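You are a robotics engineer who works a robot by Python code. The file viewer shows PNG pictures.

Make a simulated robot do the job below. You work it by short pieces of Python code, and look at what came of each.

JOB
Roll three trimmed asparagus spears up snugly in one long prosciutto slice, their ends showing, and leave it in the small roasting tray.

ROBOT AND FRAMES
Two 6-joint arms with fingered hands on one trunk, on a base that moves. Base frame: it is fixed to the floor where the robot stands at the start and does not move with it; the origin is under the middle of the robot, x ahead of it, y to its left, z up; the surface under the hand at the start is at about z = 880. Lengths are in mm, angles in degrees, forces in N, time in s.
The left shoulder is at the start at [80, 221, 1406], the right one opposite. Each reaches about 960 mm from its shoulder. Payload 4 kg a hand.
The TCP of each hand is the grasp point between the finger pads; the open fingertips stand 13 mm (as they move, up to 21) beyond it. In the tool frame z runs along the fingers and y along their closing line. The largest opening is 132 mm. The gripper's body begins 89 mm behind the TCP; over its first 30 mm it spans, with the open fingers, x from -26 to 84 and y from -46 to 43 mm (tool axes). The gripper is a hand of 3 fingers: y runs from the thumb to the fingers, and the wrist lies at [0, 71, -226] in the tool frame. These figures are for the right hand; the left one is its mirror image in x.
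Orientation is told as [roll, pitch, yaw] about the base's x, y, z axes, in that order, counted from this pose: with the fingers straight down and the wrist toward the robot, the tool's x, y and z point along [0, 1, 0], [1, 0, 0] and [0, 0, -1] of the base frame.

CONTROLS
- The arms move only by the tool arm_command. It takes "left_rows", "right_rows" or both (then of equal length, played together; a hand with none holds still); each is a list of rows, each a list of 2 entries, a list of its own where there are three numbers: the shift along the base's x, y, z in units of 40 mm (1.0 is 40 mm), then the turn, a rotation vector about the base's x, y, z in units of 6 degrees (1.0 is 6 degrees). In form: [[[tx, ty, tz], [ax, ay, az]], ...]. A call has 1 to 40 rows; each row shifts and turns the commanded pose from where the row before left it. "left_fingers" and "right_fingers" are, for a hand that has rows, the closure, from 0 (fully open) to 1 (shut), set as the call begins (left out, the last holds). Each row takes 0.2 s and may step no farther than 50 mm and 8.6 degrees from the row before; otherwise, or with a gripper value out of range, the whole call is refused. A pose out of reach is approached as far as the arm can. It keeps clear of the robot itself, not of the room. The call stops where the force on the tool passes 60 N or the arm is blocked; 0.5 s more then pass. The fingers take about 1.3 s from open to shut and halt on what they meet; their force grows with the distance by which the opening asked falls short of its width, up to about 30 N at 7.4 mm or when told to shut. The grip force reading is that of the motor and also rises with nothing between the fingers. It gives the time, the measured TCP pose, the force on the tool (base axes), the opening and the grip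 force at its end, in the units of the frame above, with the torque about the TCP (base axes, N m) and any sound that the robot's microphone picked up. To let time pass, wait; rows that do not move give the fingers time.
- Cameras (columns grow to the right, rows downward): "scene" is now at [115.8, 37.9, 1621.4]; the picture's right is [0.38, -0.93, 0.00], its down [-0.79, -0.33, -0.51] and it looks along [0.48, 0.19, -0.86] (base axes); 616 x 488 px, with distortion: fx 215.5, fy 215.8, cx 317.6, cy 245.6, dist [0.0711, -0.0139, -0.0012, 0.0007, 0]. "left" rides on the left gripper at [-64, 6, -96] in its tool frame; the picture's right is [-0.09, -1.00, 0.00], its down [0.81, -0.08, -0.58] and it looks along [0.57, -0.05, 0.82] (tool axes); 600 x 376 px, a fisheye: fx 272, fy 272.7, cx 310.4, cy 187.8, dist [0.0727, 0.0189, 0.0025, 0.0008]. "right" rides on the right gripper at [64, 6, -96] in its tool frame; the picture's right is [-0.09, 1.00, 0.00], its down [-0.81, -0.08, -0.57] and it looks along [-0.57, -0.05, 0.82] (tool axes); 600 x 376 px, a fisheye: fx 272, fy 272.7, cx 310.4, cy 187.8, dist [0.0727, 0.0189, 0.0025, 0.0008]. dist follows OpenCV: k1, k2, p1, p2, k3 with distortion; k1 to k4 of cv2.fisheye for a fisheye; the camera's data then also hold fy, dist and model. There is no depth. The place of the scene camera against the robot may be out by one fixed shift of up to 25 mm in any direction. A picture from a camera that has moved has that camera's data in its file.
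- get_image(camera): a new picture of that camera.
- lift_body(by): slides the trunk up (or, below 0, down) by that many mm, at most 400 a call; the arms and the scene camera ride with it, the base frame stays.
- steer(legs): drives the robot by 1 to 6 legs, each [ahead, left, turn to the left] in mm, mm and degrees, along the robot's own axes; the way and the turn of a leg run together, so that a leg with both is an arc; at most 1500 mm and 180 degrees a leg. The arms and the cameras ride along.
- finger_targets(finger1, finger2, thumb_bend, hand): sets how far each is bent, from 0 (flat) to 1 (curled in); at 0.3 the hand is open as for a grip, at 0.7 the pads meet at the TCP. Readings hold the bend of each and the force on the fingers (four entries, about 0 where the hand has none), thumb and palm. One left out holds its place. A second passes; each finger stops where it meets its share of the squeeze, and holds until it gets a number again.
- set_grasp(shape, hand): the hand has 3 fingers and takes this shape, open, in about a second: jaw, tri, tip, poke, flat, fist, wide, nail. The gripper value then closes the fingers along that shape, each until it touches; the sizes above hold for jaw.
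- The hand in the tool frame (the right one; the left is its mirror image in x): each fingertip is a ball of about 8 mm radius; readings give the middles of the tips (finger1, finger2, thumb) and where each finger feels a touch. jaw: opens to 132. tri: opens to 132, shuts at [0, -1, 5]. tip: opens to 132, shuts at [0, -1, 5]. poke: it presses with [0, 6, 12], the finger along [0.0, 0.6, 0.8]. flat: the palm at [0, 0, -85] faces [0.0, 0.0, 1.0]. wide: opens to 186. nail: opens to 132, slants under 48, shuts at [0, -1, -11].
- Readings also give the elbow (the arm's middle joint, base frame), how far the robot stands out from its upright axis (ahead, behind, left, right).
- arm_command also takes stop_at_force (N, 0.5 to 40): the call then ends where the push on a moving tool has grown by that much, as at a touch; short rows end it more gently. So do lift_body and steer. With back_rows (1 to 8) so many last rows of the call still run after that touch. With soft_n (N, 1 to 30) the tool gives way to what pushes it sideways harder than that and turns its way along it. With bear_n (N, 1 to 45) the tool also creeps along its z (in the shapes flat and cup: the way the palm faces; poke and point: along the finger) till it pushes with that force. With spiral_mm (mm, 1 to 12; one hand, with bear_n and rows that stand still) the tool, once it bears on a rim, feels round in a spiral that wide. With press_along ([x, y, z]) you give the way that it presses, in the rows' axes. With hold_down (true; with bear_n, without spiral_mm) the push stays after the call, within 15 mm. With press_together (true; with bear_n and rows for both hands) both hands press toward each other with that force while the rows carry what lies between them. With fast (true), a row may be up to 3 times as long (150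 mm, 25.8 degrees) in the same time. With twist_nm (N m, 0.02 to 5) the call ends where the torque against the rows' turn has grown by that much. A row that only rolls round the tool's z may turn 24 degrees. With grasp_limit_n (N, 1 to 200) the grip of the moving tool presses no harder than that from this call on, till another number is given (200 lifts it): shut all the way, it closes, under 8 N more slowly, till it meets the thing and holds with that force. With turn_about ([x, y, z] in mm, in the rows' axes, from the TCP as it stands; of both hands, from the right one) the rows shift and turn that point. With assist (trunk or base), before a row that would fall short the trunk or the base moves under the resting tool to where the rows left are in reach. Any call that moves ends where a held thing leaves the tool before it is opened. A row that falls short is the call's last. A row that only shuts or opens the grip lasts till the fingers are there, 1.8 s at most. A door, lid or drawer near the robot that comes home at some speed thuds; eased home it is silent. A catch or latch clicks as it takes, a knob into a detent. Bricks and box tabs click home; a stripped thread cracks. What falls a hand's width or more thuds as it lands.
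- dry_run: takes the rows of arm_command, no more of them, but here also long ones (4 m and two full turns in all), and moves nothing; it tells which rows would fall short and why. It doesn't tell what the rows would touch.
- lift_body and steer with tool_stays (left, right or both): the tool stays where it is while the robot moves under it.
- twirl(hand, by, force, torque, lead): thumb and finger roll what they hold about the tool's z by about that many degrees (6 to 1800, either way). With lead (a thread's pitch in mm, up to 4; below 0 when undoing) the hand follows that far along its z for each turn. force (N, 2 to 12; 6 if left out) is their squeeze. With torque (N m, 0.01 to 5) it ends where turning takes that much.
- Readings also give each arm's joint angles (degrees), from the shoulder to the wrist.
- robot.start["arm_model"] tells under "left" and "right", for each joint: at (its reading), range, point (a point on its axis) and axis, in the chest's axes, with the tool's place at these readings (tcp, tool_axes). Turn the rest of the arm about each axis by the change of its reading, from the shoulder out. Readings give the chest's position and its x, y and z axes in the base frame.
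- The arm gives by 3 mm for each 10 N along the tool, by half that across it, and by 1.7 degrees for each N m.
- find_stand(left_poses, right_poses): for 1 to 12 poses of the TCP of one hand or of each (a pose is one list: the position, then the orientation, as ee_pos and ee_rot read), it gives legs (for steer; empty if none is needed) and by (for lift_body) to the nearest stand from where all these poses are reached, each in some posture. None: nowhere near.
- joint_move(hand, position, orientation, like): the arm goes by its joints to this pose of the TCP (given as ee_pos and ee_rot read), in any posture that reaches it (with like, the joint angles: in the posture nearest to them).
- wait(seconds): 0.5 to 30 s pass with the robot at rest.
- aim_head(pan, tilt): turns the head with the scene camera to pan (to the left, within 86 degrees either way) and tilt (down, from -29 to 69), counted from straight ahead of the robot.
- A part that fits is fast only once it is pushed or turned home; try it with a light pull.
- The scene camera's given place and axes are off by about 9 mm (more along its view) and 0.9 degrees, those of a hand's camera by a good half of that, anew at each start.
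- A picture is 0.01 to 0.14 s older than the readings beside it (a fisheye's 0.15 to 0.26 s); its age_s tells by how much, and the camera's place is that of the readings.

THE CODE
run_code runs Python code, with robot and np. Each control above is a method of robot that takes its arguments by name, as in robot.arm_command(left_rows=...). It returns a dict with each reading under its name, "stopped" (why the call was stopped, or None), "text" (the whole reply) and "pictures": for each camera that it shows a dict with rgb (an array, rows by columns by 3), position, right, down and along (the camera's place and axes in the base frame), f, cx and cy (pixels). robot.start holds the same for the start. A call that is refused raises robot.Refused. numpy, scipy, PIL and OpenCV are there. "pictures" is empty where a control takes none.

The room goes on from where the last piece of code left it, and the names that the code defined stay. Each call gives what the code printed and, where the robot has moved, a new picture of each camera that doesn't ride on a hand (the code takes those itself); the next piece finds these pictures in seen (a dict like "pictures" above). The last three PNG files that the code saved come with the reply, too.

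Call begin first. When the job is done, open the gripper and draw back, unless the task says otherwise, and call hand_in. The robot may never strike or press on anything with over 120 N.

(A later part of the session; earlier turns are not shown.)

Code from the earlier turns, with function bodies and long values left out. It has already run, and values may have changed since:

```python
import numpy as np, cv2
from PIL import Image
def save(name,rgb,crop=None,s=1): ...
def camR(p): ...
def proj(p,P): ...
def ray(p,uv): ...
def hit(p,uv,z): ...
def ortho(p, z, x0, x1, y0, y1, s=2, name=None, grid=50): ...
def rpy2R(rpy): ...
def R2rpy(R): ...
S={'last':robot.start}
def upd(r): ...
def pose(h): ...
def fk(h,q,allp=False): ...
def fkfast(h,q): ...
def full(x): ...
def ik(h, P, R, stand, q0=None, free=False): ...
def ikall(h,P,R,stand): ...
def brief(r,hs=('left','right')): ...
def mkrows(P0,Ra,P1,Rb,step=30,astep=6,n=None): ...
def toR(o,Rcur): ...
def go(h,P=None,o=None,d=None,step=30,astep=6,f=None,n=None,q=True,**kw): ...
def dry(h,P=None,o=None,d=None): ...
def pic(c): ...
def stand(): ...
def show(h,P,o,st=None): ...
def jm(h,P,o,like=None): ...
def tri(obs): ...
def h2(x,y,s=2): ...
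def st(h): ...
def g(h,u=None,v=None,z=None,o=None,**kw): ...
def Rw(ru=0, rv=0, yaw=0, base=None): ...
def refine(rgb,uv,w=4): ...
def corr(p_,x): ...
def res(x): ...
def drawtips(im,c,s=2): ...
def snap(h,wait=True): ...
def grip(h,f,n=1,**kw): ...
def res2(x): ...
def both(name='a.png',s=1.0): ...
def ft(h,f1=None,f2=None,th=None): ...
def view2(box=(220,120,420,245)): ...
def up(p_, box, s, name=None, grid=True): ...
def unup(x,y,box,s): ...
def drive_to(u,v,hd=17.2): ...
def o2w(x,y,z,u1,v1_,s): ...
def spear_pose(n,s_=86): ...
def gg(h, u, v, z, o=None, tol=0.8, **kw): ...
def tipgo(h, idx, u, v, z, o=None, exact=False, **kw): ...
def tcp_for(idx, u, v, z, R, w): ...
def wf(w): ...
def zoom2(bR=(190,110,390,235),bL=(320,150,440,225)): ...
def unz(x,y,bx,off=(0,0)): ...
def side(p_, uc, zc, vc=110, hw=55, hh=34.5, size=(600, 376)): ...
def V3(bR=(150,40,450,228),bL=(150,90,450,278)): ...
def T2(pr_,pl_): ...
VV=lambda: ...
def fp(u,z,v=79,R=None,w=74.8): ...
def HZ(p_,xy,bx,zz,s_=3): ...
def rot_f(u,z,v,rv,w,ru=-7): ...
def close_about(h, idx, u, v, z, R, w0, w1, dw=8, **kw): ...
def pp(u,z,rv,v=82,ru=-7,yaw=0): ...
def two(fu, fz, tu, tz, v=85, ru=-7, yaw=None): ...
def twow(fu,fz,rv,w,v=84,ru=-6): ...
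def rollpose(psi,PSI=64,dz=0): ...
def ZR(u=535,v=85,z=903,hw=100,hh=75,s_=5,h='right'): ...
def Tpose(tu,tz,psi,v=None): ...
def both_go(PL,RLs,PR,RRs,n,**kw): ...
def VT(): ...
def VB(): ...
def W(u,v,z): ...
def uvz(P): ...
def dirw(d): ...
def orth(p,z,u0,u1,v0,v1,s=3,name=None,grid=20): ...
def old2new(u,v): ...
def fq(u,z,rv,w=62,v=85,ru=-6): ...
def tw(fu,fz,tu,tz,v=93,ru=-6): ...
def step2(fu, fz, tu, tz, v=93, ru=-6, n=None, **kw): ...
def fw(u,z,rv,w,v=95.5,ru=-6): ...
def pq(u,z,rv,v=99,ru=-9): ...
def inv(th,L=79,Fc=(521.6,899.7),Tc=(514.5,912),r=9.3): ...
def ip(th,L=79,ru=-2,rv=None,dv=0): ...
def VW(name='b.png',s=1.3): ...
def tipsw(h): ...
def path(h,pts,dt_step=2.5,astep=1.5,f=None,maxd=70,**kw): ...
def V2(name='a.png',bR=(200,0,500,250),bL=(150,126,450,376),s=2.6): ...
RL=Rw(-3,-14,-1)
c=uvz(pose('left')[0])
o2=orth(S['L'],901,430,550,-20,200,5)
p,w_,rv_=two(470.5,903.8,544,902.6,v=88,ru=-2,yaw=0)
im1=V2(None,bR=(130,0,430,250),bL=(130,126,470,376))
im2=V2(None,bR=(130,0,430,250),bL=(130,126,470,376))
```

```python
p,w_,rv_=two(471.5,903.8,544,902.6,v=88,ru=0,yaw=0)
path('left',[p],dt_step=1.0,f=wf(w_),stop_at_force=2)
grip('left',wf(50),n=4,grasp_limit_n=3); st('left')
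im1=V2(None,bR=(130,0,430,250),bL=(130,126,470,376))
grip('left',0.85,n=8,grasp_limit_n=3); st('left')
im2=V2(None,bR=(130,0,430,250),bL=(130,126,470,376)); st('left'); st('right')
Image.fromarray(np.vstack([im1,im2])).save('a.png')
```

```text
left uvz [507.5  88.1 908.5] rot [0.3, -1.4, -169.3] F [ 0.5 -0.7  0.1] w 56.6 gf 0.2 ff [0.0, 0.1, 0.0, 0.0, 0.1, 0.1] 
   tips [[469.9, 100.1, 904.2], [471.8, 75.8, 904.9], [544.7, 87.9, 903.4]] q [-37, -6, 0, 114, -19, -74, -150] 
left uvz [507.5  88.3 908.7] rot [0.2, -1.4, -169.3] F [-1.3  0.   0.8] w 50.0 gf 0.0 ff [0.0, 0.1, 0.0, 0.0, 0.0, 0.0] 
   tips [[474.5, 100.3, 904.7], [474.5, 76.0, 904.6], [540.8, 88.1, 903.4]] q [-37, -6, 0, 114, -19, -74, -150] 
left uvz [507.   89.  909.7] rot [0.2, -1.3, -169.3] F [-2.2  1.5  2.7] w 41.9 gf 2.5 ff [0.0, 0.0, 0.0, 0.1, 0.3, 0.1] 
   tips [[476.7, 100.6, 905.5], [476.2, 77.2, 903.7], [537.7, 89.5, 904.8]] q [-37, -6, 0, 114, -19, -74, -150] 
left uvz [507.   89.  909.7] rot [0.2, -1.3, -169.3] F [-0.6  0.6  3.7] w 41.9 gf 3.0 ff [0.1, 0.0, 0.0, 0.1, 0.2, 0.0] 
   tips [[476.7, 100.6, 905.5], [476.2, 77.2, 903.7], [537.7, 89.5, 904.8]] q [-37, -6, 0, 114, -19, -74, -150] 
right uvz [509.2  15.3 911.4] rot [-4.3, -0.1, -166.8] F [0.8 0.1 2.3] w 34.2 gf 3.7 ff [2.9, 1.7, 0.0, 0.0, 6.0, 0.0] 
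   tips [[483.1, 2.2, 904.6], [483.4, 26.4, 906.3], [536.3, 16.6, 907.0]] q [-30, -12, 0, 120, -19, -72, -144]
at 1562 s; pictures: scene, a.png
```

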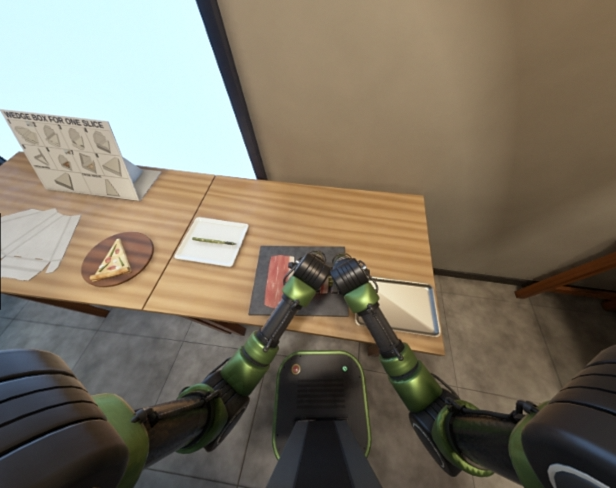

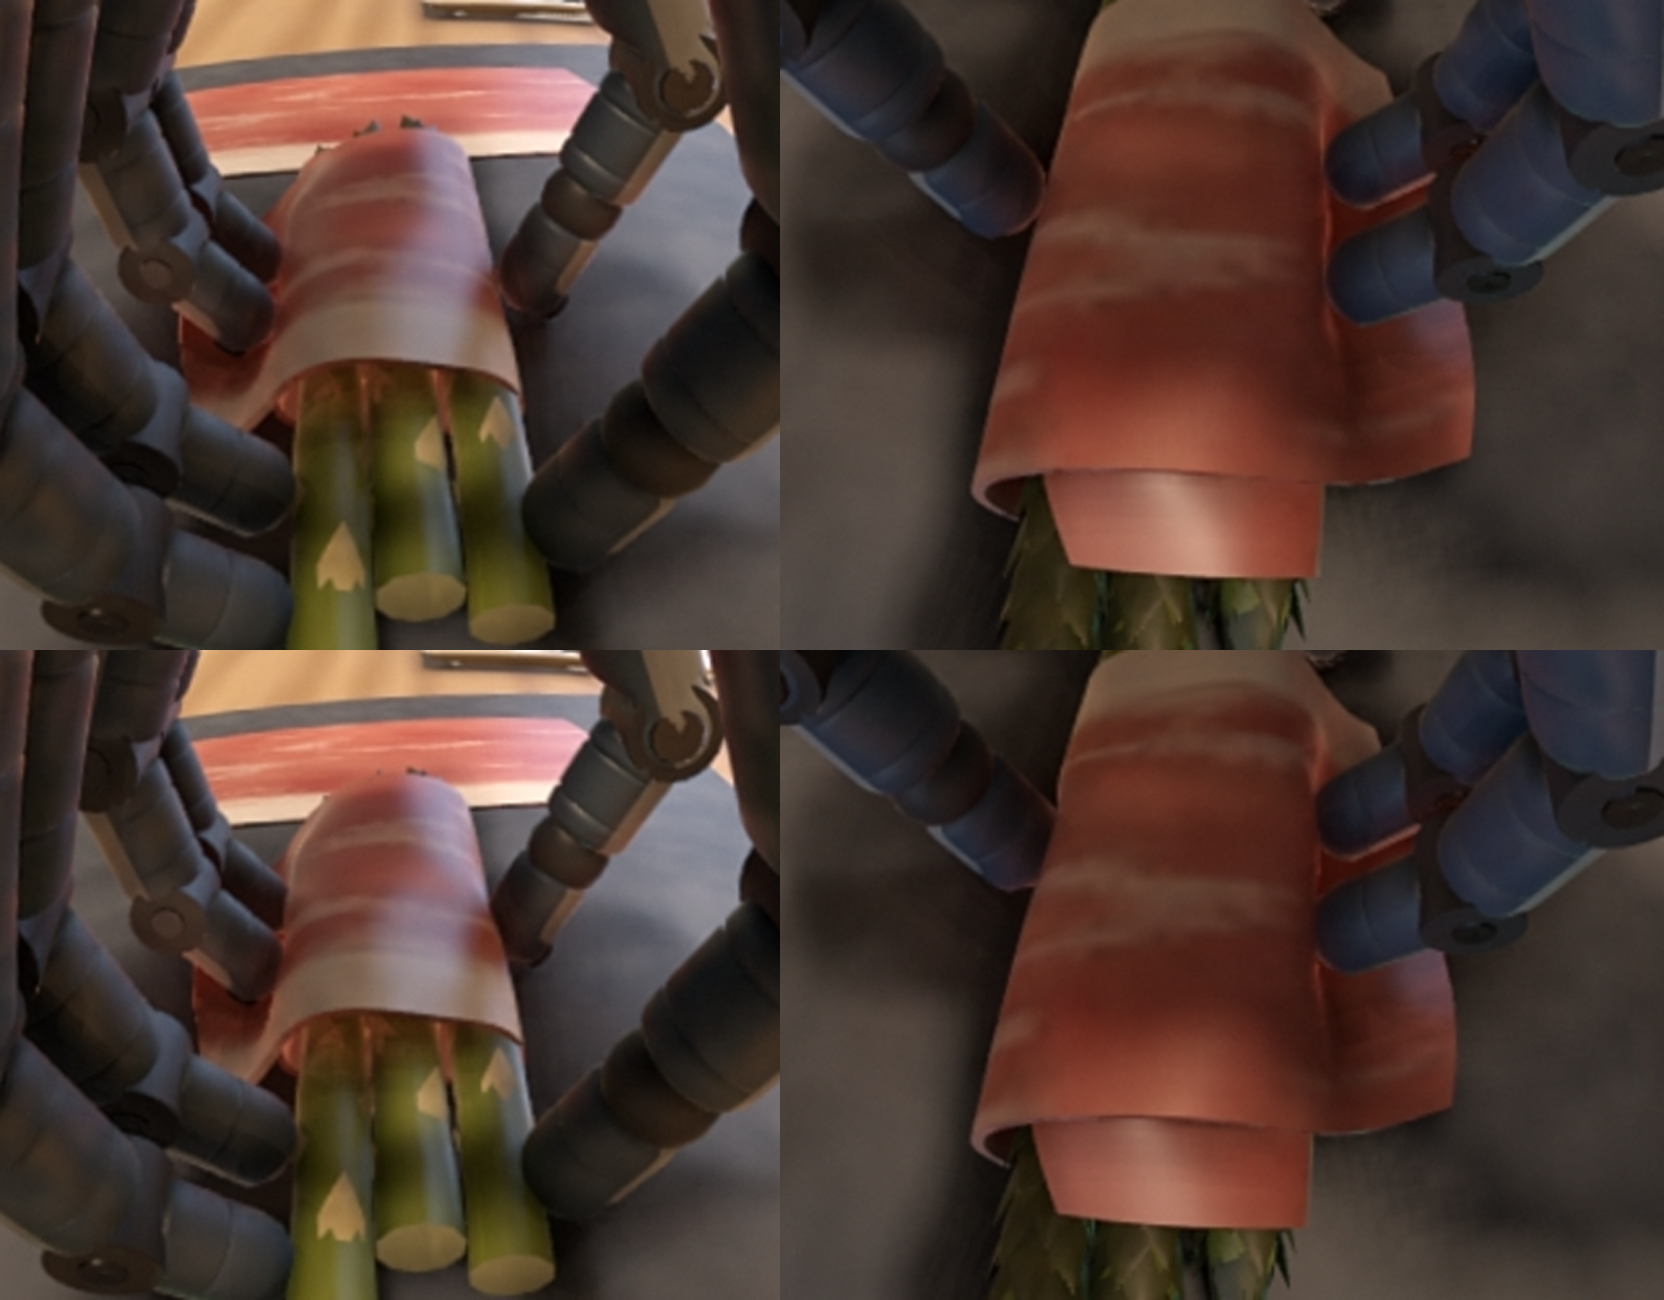

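```python
RR=pose('right')[1]
grip('right',wf(44),n=4); grip('right',wf(56),n=4); st('right')
c=uvz(pose('right')[0])
path('right',[(c[0],c[1]-8,c[2]+8,RR),(506,-8,936,RR)],dt_step=3,f=wf(66))
path('right',[(506,-10,932,Rw(45,0,0))],dt_step=4,astep=3,f=wf(95))
st('left')
a=snap('right'); S['R']=a
Image.fromarray(up(a,(190,110,380,270),6)).save('a.png')
```

```text
right uvz [508.1  14.1 910.3] rot [-4.3, -0.2, -166.8] F [0.4 0.4 0.3] w 54.6 gf 0.0 ff [0.1, 0.0, 0.0, 0.1, 0.0, 0.1] 
   tips [[472.7, 1.7, 904.1], [472.0, 24.4, 905.8], [545.2, 15.2, 905.9]] q [-30, -12, 0, 120, -19, -72, -144] 
right uvz [506.8  -8.  935.4] rot [-4.3, -0.2, -166.8] F [0.2 0.3 0.6] w 65.5 gf 0.2 ff [0.0, 0.0, 0.0, 0.1, 0.0, 0.1] 
   tips [[466.7, -21.2, 928.5], [465.4, 2.0, 930.8], [548.9, -6.1, 931.4]] q [-27, -14, 0, 125, -17, -75, -149] 
right uvz [505.   -9.6 933.3] rot [-44.9, 0.4, -169.5] F [ 0.1  0.1 -0.1] w 95.6 gf 0.0 ff [0.1, 0.0, 0.0, 0.1, 0.0, 0.0] 
   tips [[449.7, -14.3, 919.6], [450.0, 1.8, 938.2], [560.9, -6.8, 931.4]] q [3, -23, 0, 121, 39, -53, -170] 
left uvz [507.1  88.8 909.7] rot [0.2, -1.4, -169.3] F [0.2 0.6 2.8] w 41.9 gf 2.8 ff [0.0, 0.0, 0.1, 0.0, 0.3, 0.0] 
   tips [[476.8, 100.5, 905.6], [476.3, 77.1, 903.8], [537.8, 89.4, 904.7]] q [-37, -6, 0, 114, -19, -74, -150]
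at 1573 s; pictures: scene, a.png
```

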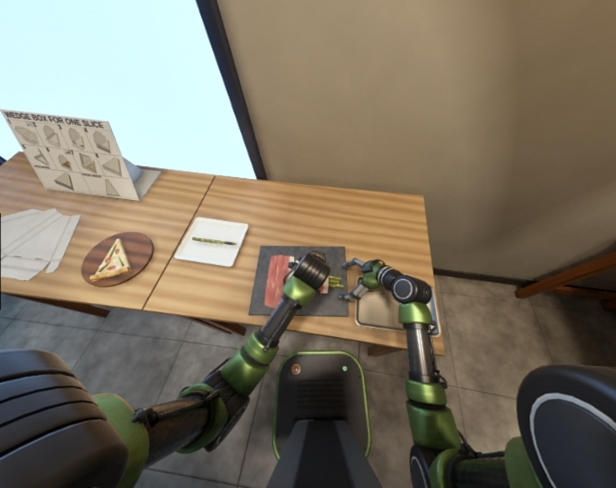

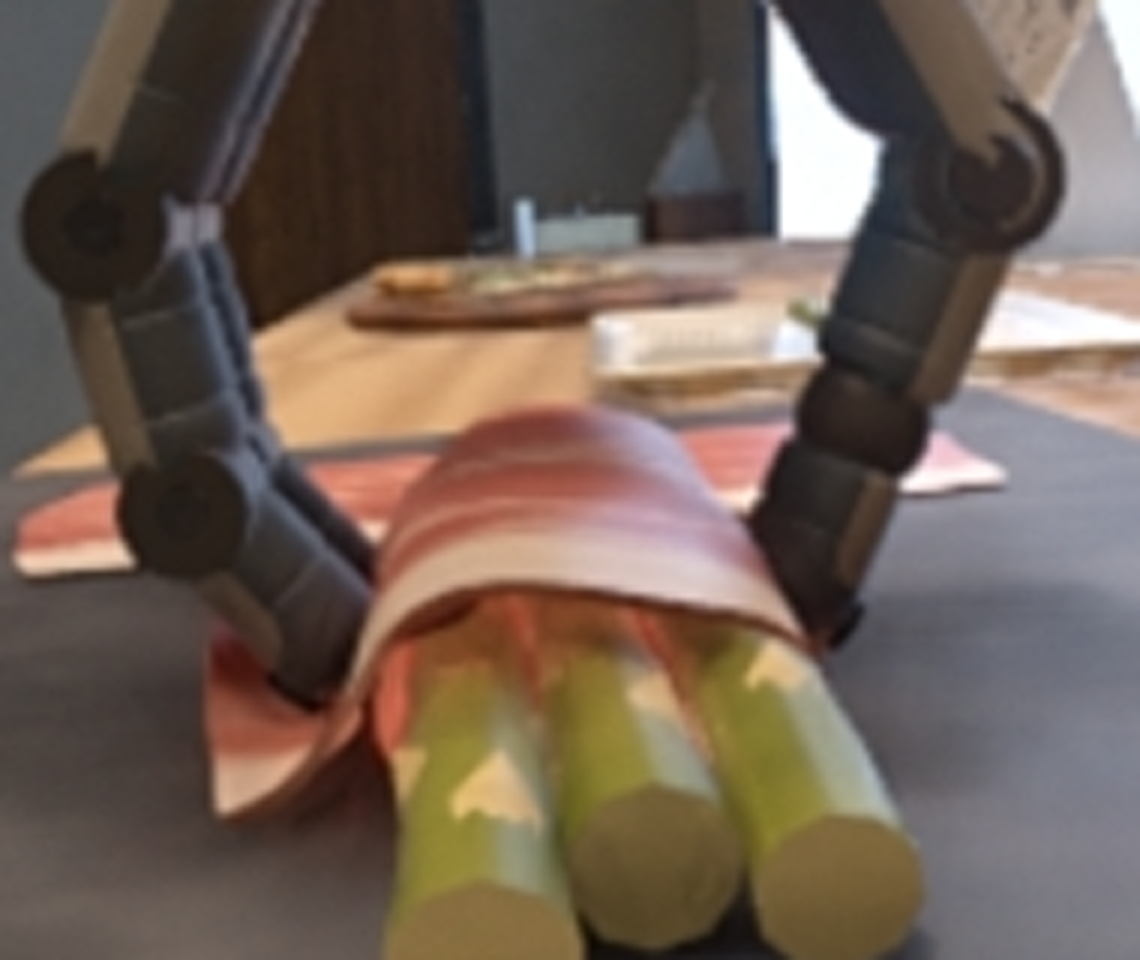

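```python
RC=Rw(0.8,2.2,0)
def LV(name=None,box=(190,110,380,270),s=4):
    a=snap('right'); S['R']=a; im=up(a,box,s)
    if name: Image.fromarray(im).save(name)
    return im
path('left',[(507,88.8,906.3,RC)],dt_step=0.8,f=0.85,grasp_limit_n=3)
grip('left',0.85,n=4,grasp_limit_n=4.5); st('left')
im1=LV()
path('left',[(507,88.8,914,RC)],dt_step=1.0,f=0.85,grasp_limit_n=4.5)
im2=LV(); st('left')
Image.fromarray(np.hstack([im1,im2])).save('a.png')
```

```text
left uvz [507.6  86.2 908. ] rot [-0.9, -1.9, -169.6] F [-2.3  2.2  8.2] w 42.0 gf 2.8 ff [0.0, 0.1, 0.0, 0.0, 0.2, 0.2] 
   tips [[477.4, 98.1, 904.4], [476.7, 74.8, 902.1], [537.7, 86.3, 902.7]] q [-37, -5, 0, 113, -19, -75, -151] 
left uvz [507.6  86.2 908.1] rot [-1.0, -1.9, -169.5] F [-2.7  1.3  7.7] w 41.5 gf 4.9 ff [0.1, 0.1, 0.0, 0.1, 0.2, 0.0] 
   tips [[476.3, 97.3, 904.7], [476.7, 74.7, 902.2], [537.7, 86.4, 902.8]] q [-37, -5, 0, 113, -20, -75, -151] 
left uvz [508.   90.8 909.9] rot [-0.9, -2.5, -169.6] F [ 0.8 -0.6 -0.1] w 41.4 gf 4.2 ff [0.0, 0.0, 0.0, 0.0, 0.4, 0.0] 
   tips [[477.7, 102.4, 905.5], [477.0, 79.4, 904.4], [537.5, 90.7, 904.7]] q [-36, -5, 0, 114, -19, -76, -151] 
left uvz [508.1  91.  910. ] rot [-0.9, -2.5, -169.6] F [-0.5 -0.9  0.4] w 41.4 gf 5.0 ff [0.0, 0.0, 0.0, 0.1, 0.5, 0.0] 
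   tips [[477.8, 102.6, 905.6], [477.1, 79.6, 904.5], [537.6, 90.9, 904.8]] q [-36, -5, 0, 114, -19, -76, -151]
at 1578 s; pictures: scene, a.png
```

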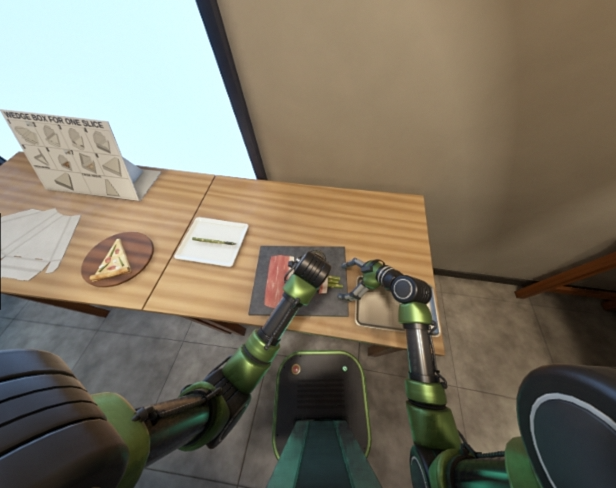

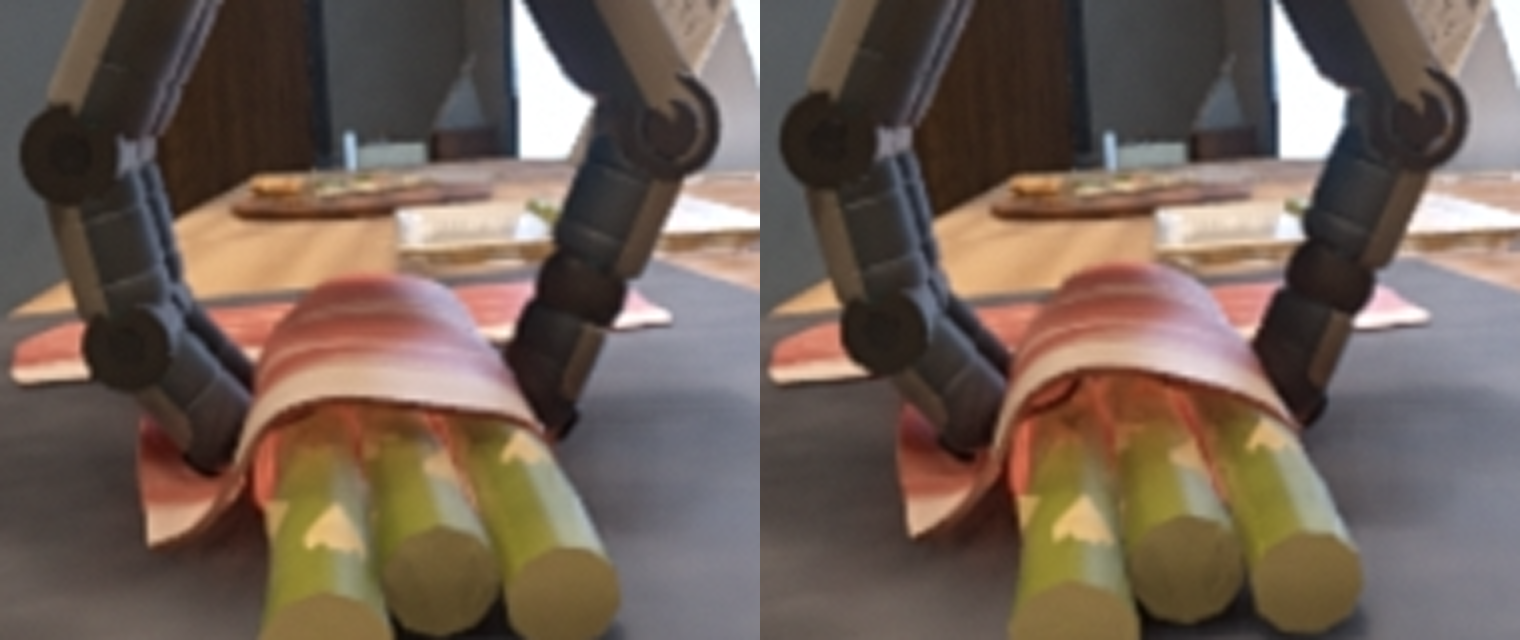

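```python
r=path('left',[(507.5,90,918,RC)],dt_step=1.5,f=0.85,grasp_limit_n=4.5); print(r['stopped'])
im1=LV(); st('left')
b=snap('left',False); S['L']=b
Image.fromarray(np.hstack([im1,cv2.resize(up(b,(130,126,470,376),1),(870,640),interpolation=cv2.INTER_CUBIC)])).save('a.png')
```

```text
left uvz [505.3  90.4 917.9] rot [-0.9, -2.5, -169.7] F [0.3 1.1 1.6] w 38.1 gf 4.6 ff [0.0, 0.0, 0.0, 0.0, 0.0, 0.0] 
   tips [[478.2, 102.5, 914.1], [478.1, 78.8, 913.3], [533.8, 90.5, 912.9]] q [-37, -5, 0, 115, -19, -77, -152] 
None
left uvz [505.3  90.4 917.9] rot [-1.0, -2.5, -169.7] F [0.7 0.9 1.1] w 38.1 gf 4.6 ff [0.0, 0.0, 0.1, 0.0, 0.0, 0.1] 
   tips [[478.2, 102.5, 914.1], [478.1, 78.8, 913.3], [533.8, 90.5, 912.9]] q [-37, -5, 0, 115, -19, -77, -152]
at 1580 s; pictures: scene, a.png
```

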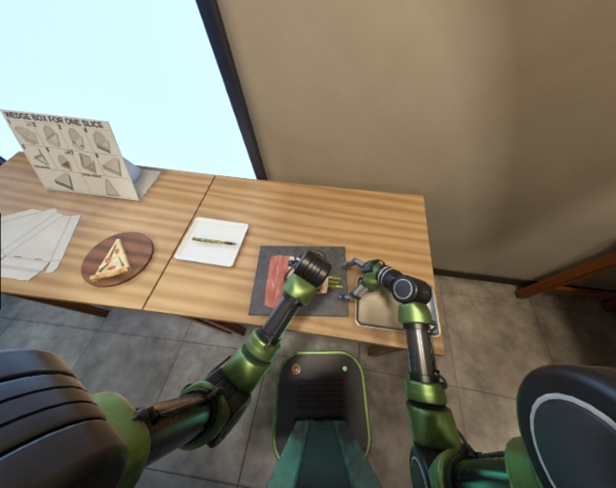

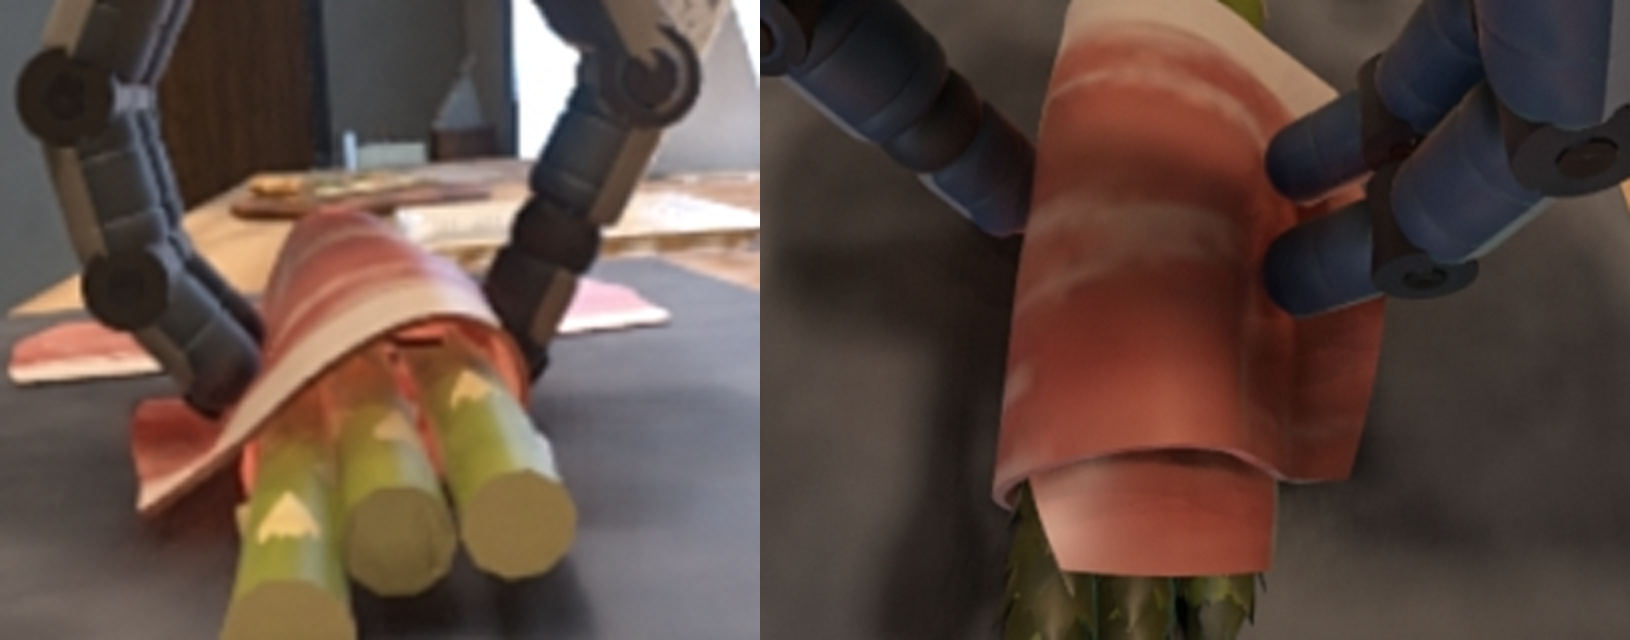

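```python
path('left',[(506,89,912,RC)],dt_step=1.0,f=wf(42),grasp_limit_n=2)
path('left',[(506.5,88.5,908.5,RC)],dt_step=0.8,f=wf(45),grasp_limit_n=2)
im1=LV(); st('left')
b=snap('left',False); S['L']=b
Image.fromarray(np.hstack([im1,cv2.resize(up(b,(130,126,470,376),1),(870,640),interpolation=cv2.INTER_CUBIC)])).save('a.png')
o=orth(b,891,320,560,-120,220,3); Image.fromarray(o).save('b.png')
```

```text
left uvz [505.8  89.2 912.9] rot [-0.5, -2.1, -169.7] F [-0.3  0.8  3.1] w 43.8 gf 2.1 ff [0.0, 0.0, 0.0, 0.0, 0.0, 0.1] 
   tips [[475.7, 101.9, 909.7], [475.5, 77.0, 909.2], [536.3, 89.2, 908.0]] q [-37, -6, 0, 114, -19, -76, -151] 
left uvz [506.3  88.1 909.4] rot [-0.4, -2.1, -169.2] F [-1.2  0.9  2.4] w 47.4 gf 1.6 ff [0.1, 0.0, 0.0, 0.0, 0.0, 0.1] 
   tips [[475.3, 99.3, 905.3], [474.1, 75.7, 905.2], [538.1, 88.1, 904.6]] q [-37, -5, 0, 113, -19, -75, -150] 
left uvz [506.2  88.  909.4] rot [-0.4, -2.1, -169.2] F [-0.9  0.3  2.7] w 46.6 gf 2.0 ff [0.1, 0.0, 0.0, 0.1, 0.0, 0.0] 
   tips [[475.2, 99.3, 905.3], [475.0, 75.1, 905.0], [537.9, 88.0, 904.6]] q [-37, -5, 0, 113, -19, -75, -150]
at 1585 s; pictures: scene, a.png, b.png
```

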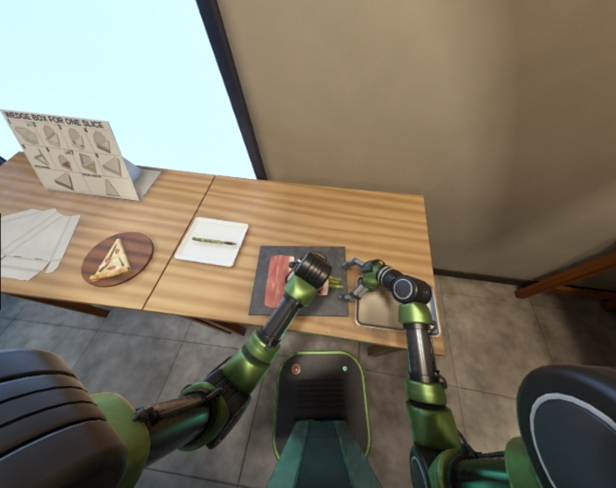

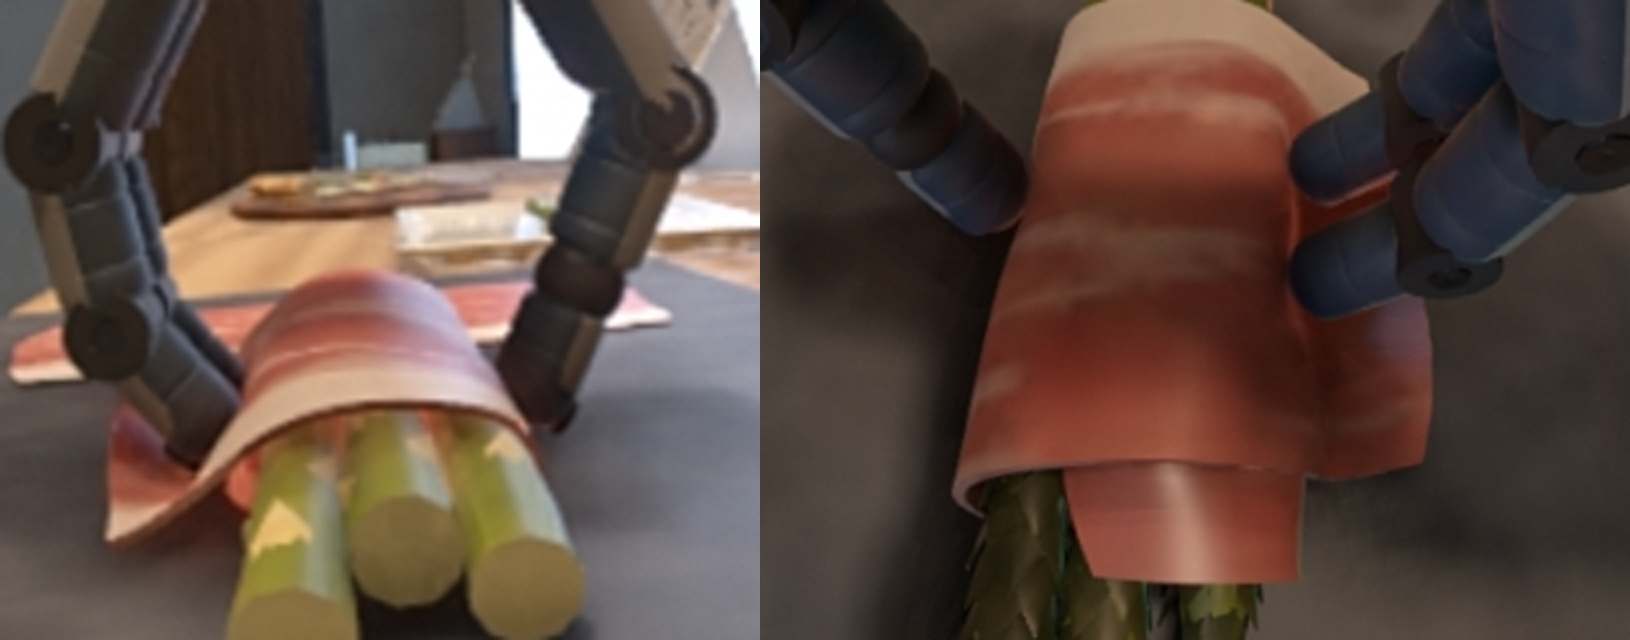

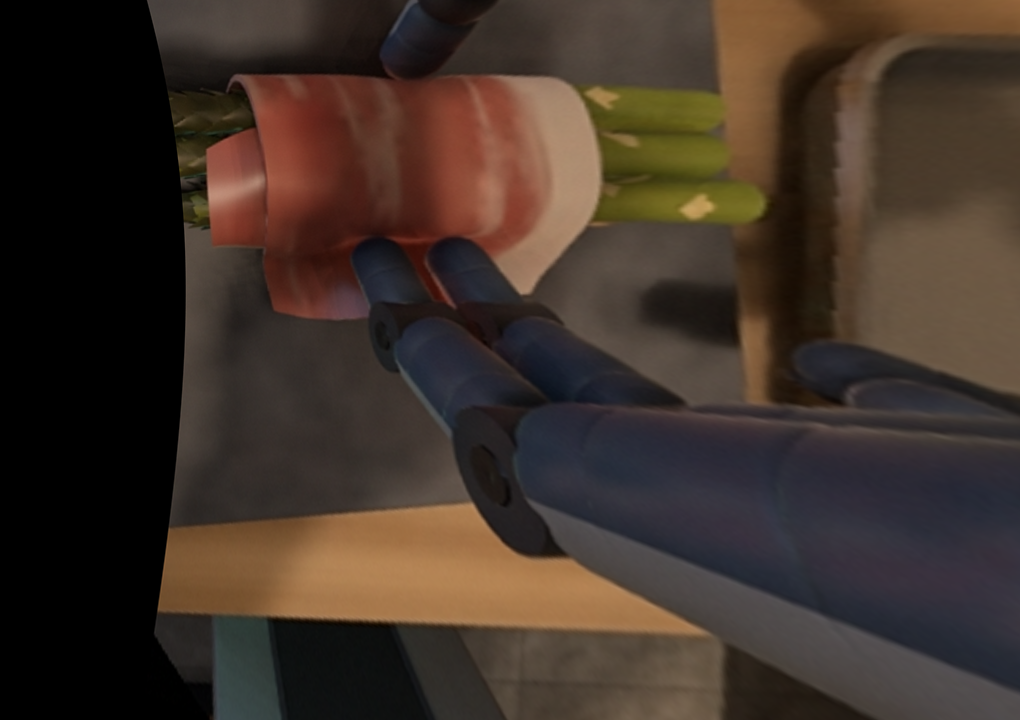

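```python
grip('left',wf(54),n=4,grasp_limit_n=3); grip('left',wf(62),n=3)
path('left',[(506,89,945,RC)],dt_step=3,f=wf(62))
LV('b.png',s=6)
RLo=Rw(-42,0,0)
dry('left',W(506,170,945),RLo)
```

```text
left uvz [506.1  89.2 944.9] rot [-1.0, -2.2, -169.7] F [-0.2  0.5  0.1] w 61.7 gf 0.1 ff [0.0, 0.1, 0.0, 0.0, 0.0, 0.0] 
   tips [[467.0, 101.2, 941.1], [466.8, 77.8, 941.2], [546.0, 89.4, 939.4]] q [-37, -4, 0, 118, -19, -81, -153] 
left hand would fall short: row 5, 6 (row 5: joint 6 at its end (1 is at the shoulder); short by 5.0 mm and 2.0 degrees; another posture of the arm reaches the last pose; with assist the robot looks for a place from which the rows are in reach)
left fingertips at the last pose, as now bent (base frame): [[400.0, 323.0, 933.0], [404.0, 305.0, 949.0], [479.0, 329.0, 941.0]]
at 1591 s; pictures: scene, b.png
```

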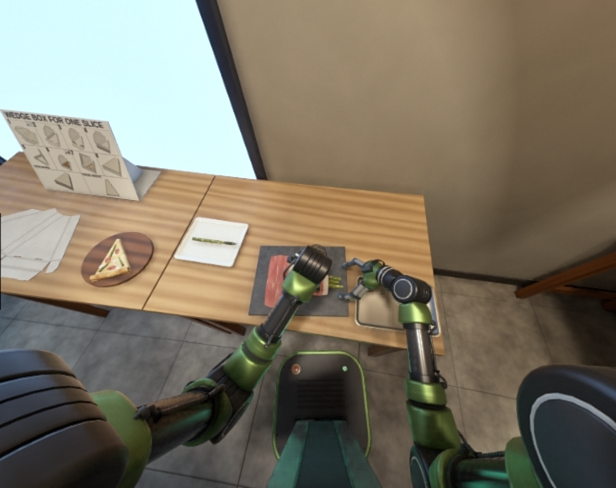

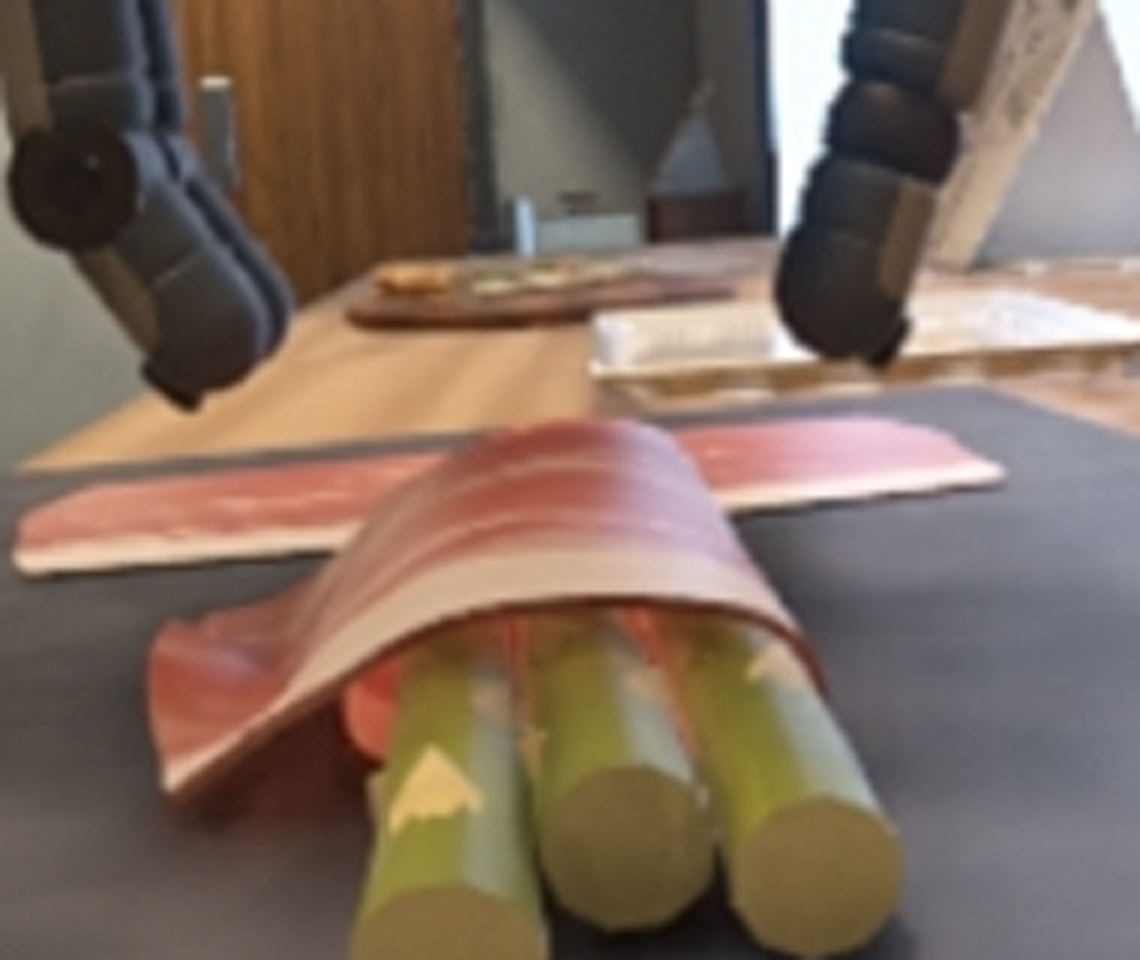

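```python
RLo=Rw(-30,0,0)
dry('left',W(506,150,950),RLo)
path('left',[(506,150,950,RLo)],dt_step=5,astep=3,f=wf(100))
b=snap('left'); S['L']=b
Image.fromarray(up(b,(200,130,420,330),5)).save('a.png')
Image.fromarray(orth(b,901,430,550,-20,200,5)).save('b.png'); print(uvz(b['position']))
```

```text
every row is in reach
left fingertips at the last pose, as now bent (base frame): [[404.0, 305.0, 939.0], [407.0, 285.0, 951.0], [483.0, 310.0, 946.0]]
left uvz [506.1 149.2 950.2] rot [29.9, 0.0, -169.2] F [-0.  -0.1 -0.6] w 99.7 gf 0.1 ff [0.0, 0.0, 0.0, 0.0, 0.0, 0.0] 
   tips [[447.9, 157.0, 940.3], [448.1, 135.9, 951.9], [565.3, 147.4, 947.1]] q [-6, -14, 0, 123, 25, -67, -171] 
[ 497.43074396  258.30054156 1003.47343619]
at 1594 s; pictures: scene, a.png, b.png
```

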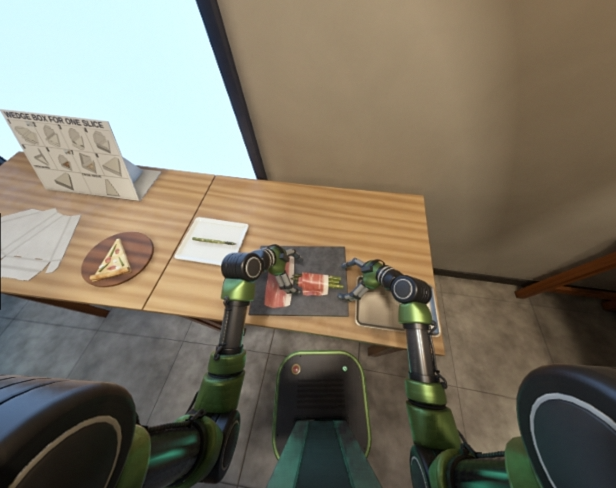

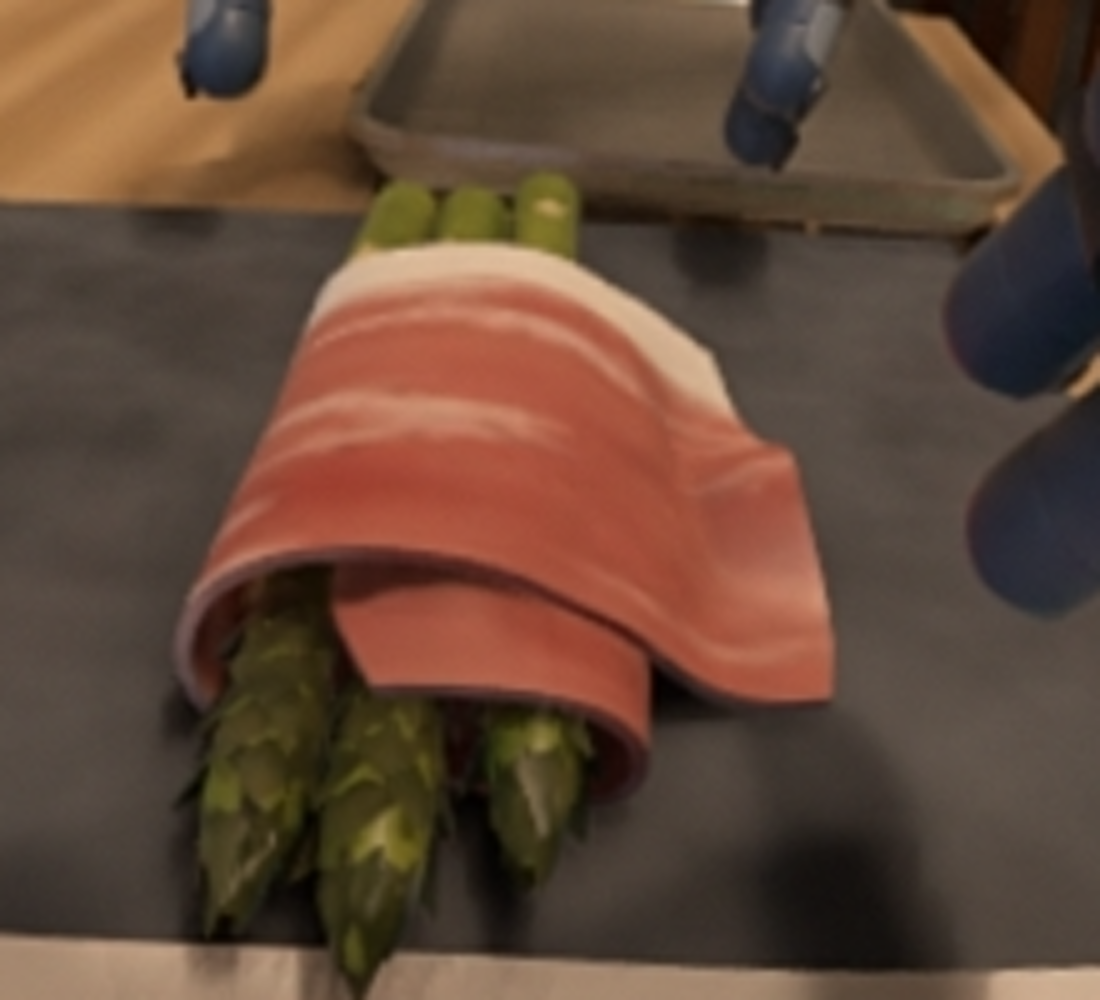

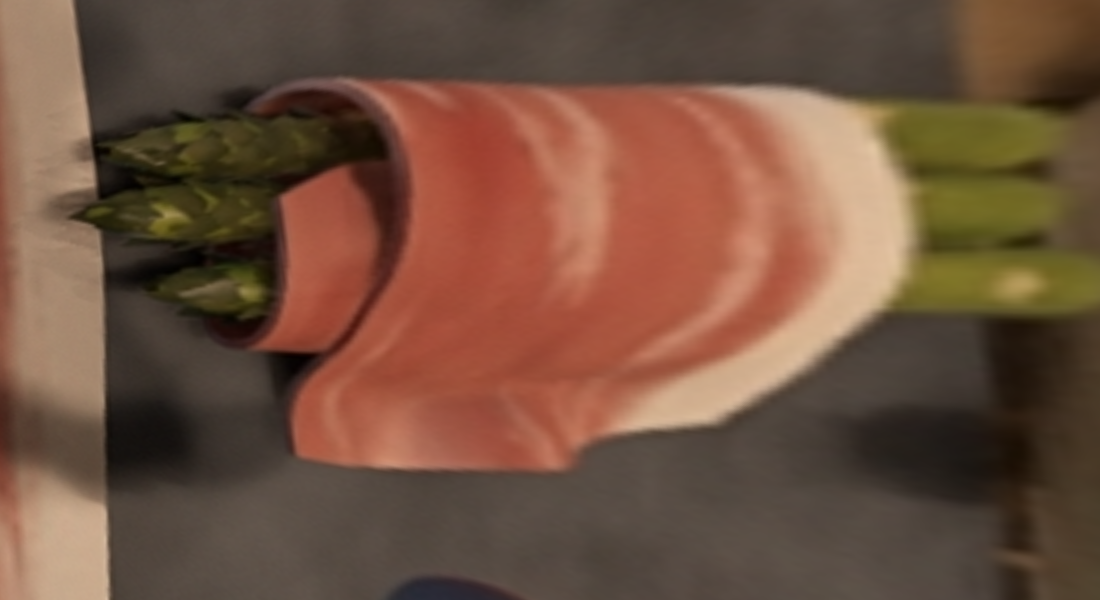

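```python
path('right',[(500,-25,975,Rw(12,0,0))],dt_step=6,astep=3,f=wf(95))
path('left',[(470,100,975,Rw(-8,0,2))],dt_step=6,astep=3,f=wf(110),maxd=90)
VW()
b=S['L']; a=S['R']
Image.fromarray(np.vstack([orth(b,891,330,560,-100,220,3),orth(a,891,330,560,-100,220,3)])).save('a.png')
print(uvz(b['position']),uvz(a['position']))
for R_ in (Rw(0,-9,4.5),Rw(0,12,4.5)): dry('left',W(415,66,905),R_)
dry('right',W(415,-8,908),Rw(4,0,4.5))
```

```text
right uvz [501.1 -25.3 974.3] rot [-12.1, 0.1, -169.4] F [0.3 0.8 0.4] w 95.6 gf 0.0 ff [0.1, 0.0, 0.1, 0.0, 0.0, 0.1] 
   tips [[445.7, -36.5, 965.6], [446.1, -12.9, 972.5], [557.0, -24.0, 971.0]] q [-19, -17, 0, 133, -8, -76, -151] 
left uvz [469.3 100.2 975.1] rot [7.9, -0.2, -167.6] F [ 0.3 -0.5  0.4] w 109.8 gf 0.2 ff [0.1, 0.0, 0.0, 0.0, 0.0, 0.0] 
   tips [[406.6, 109.4, 968.5], [408.2, 85.1, 972.7], [532.9, 101.7, 970.9]] q [-34, -12, 0, 130, -13, -80, -150] 
[ 459.18210119  179.71277988 1065.45220145] [ 497.45621808 -100.53189337 1049.41344784]
every row is in reach
left fingertips at the last pose, as now bent (base frame): [[307.0, 202.0, 890.0], [314.0, 179.0, 890.0], [431.0, 223.0, 911.0]]
every row is in reach
left fingertips at the last pose, as now bent (base frame): [[305.0, 202.0, 913.0], [312.0, 179.0, 913.0], [429.0, 222.0, 888.0]]
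every row is in reach
right fingertips at the last pose, as now bent (base frame): [[332.0, 108.0, 901.0], [326.0, 131.0, 903.0], [437.0, 148.0, 904.0]]
at 1600 s; pictures: scene, b.png, a.png
```

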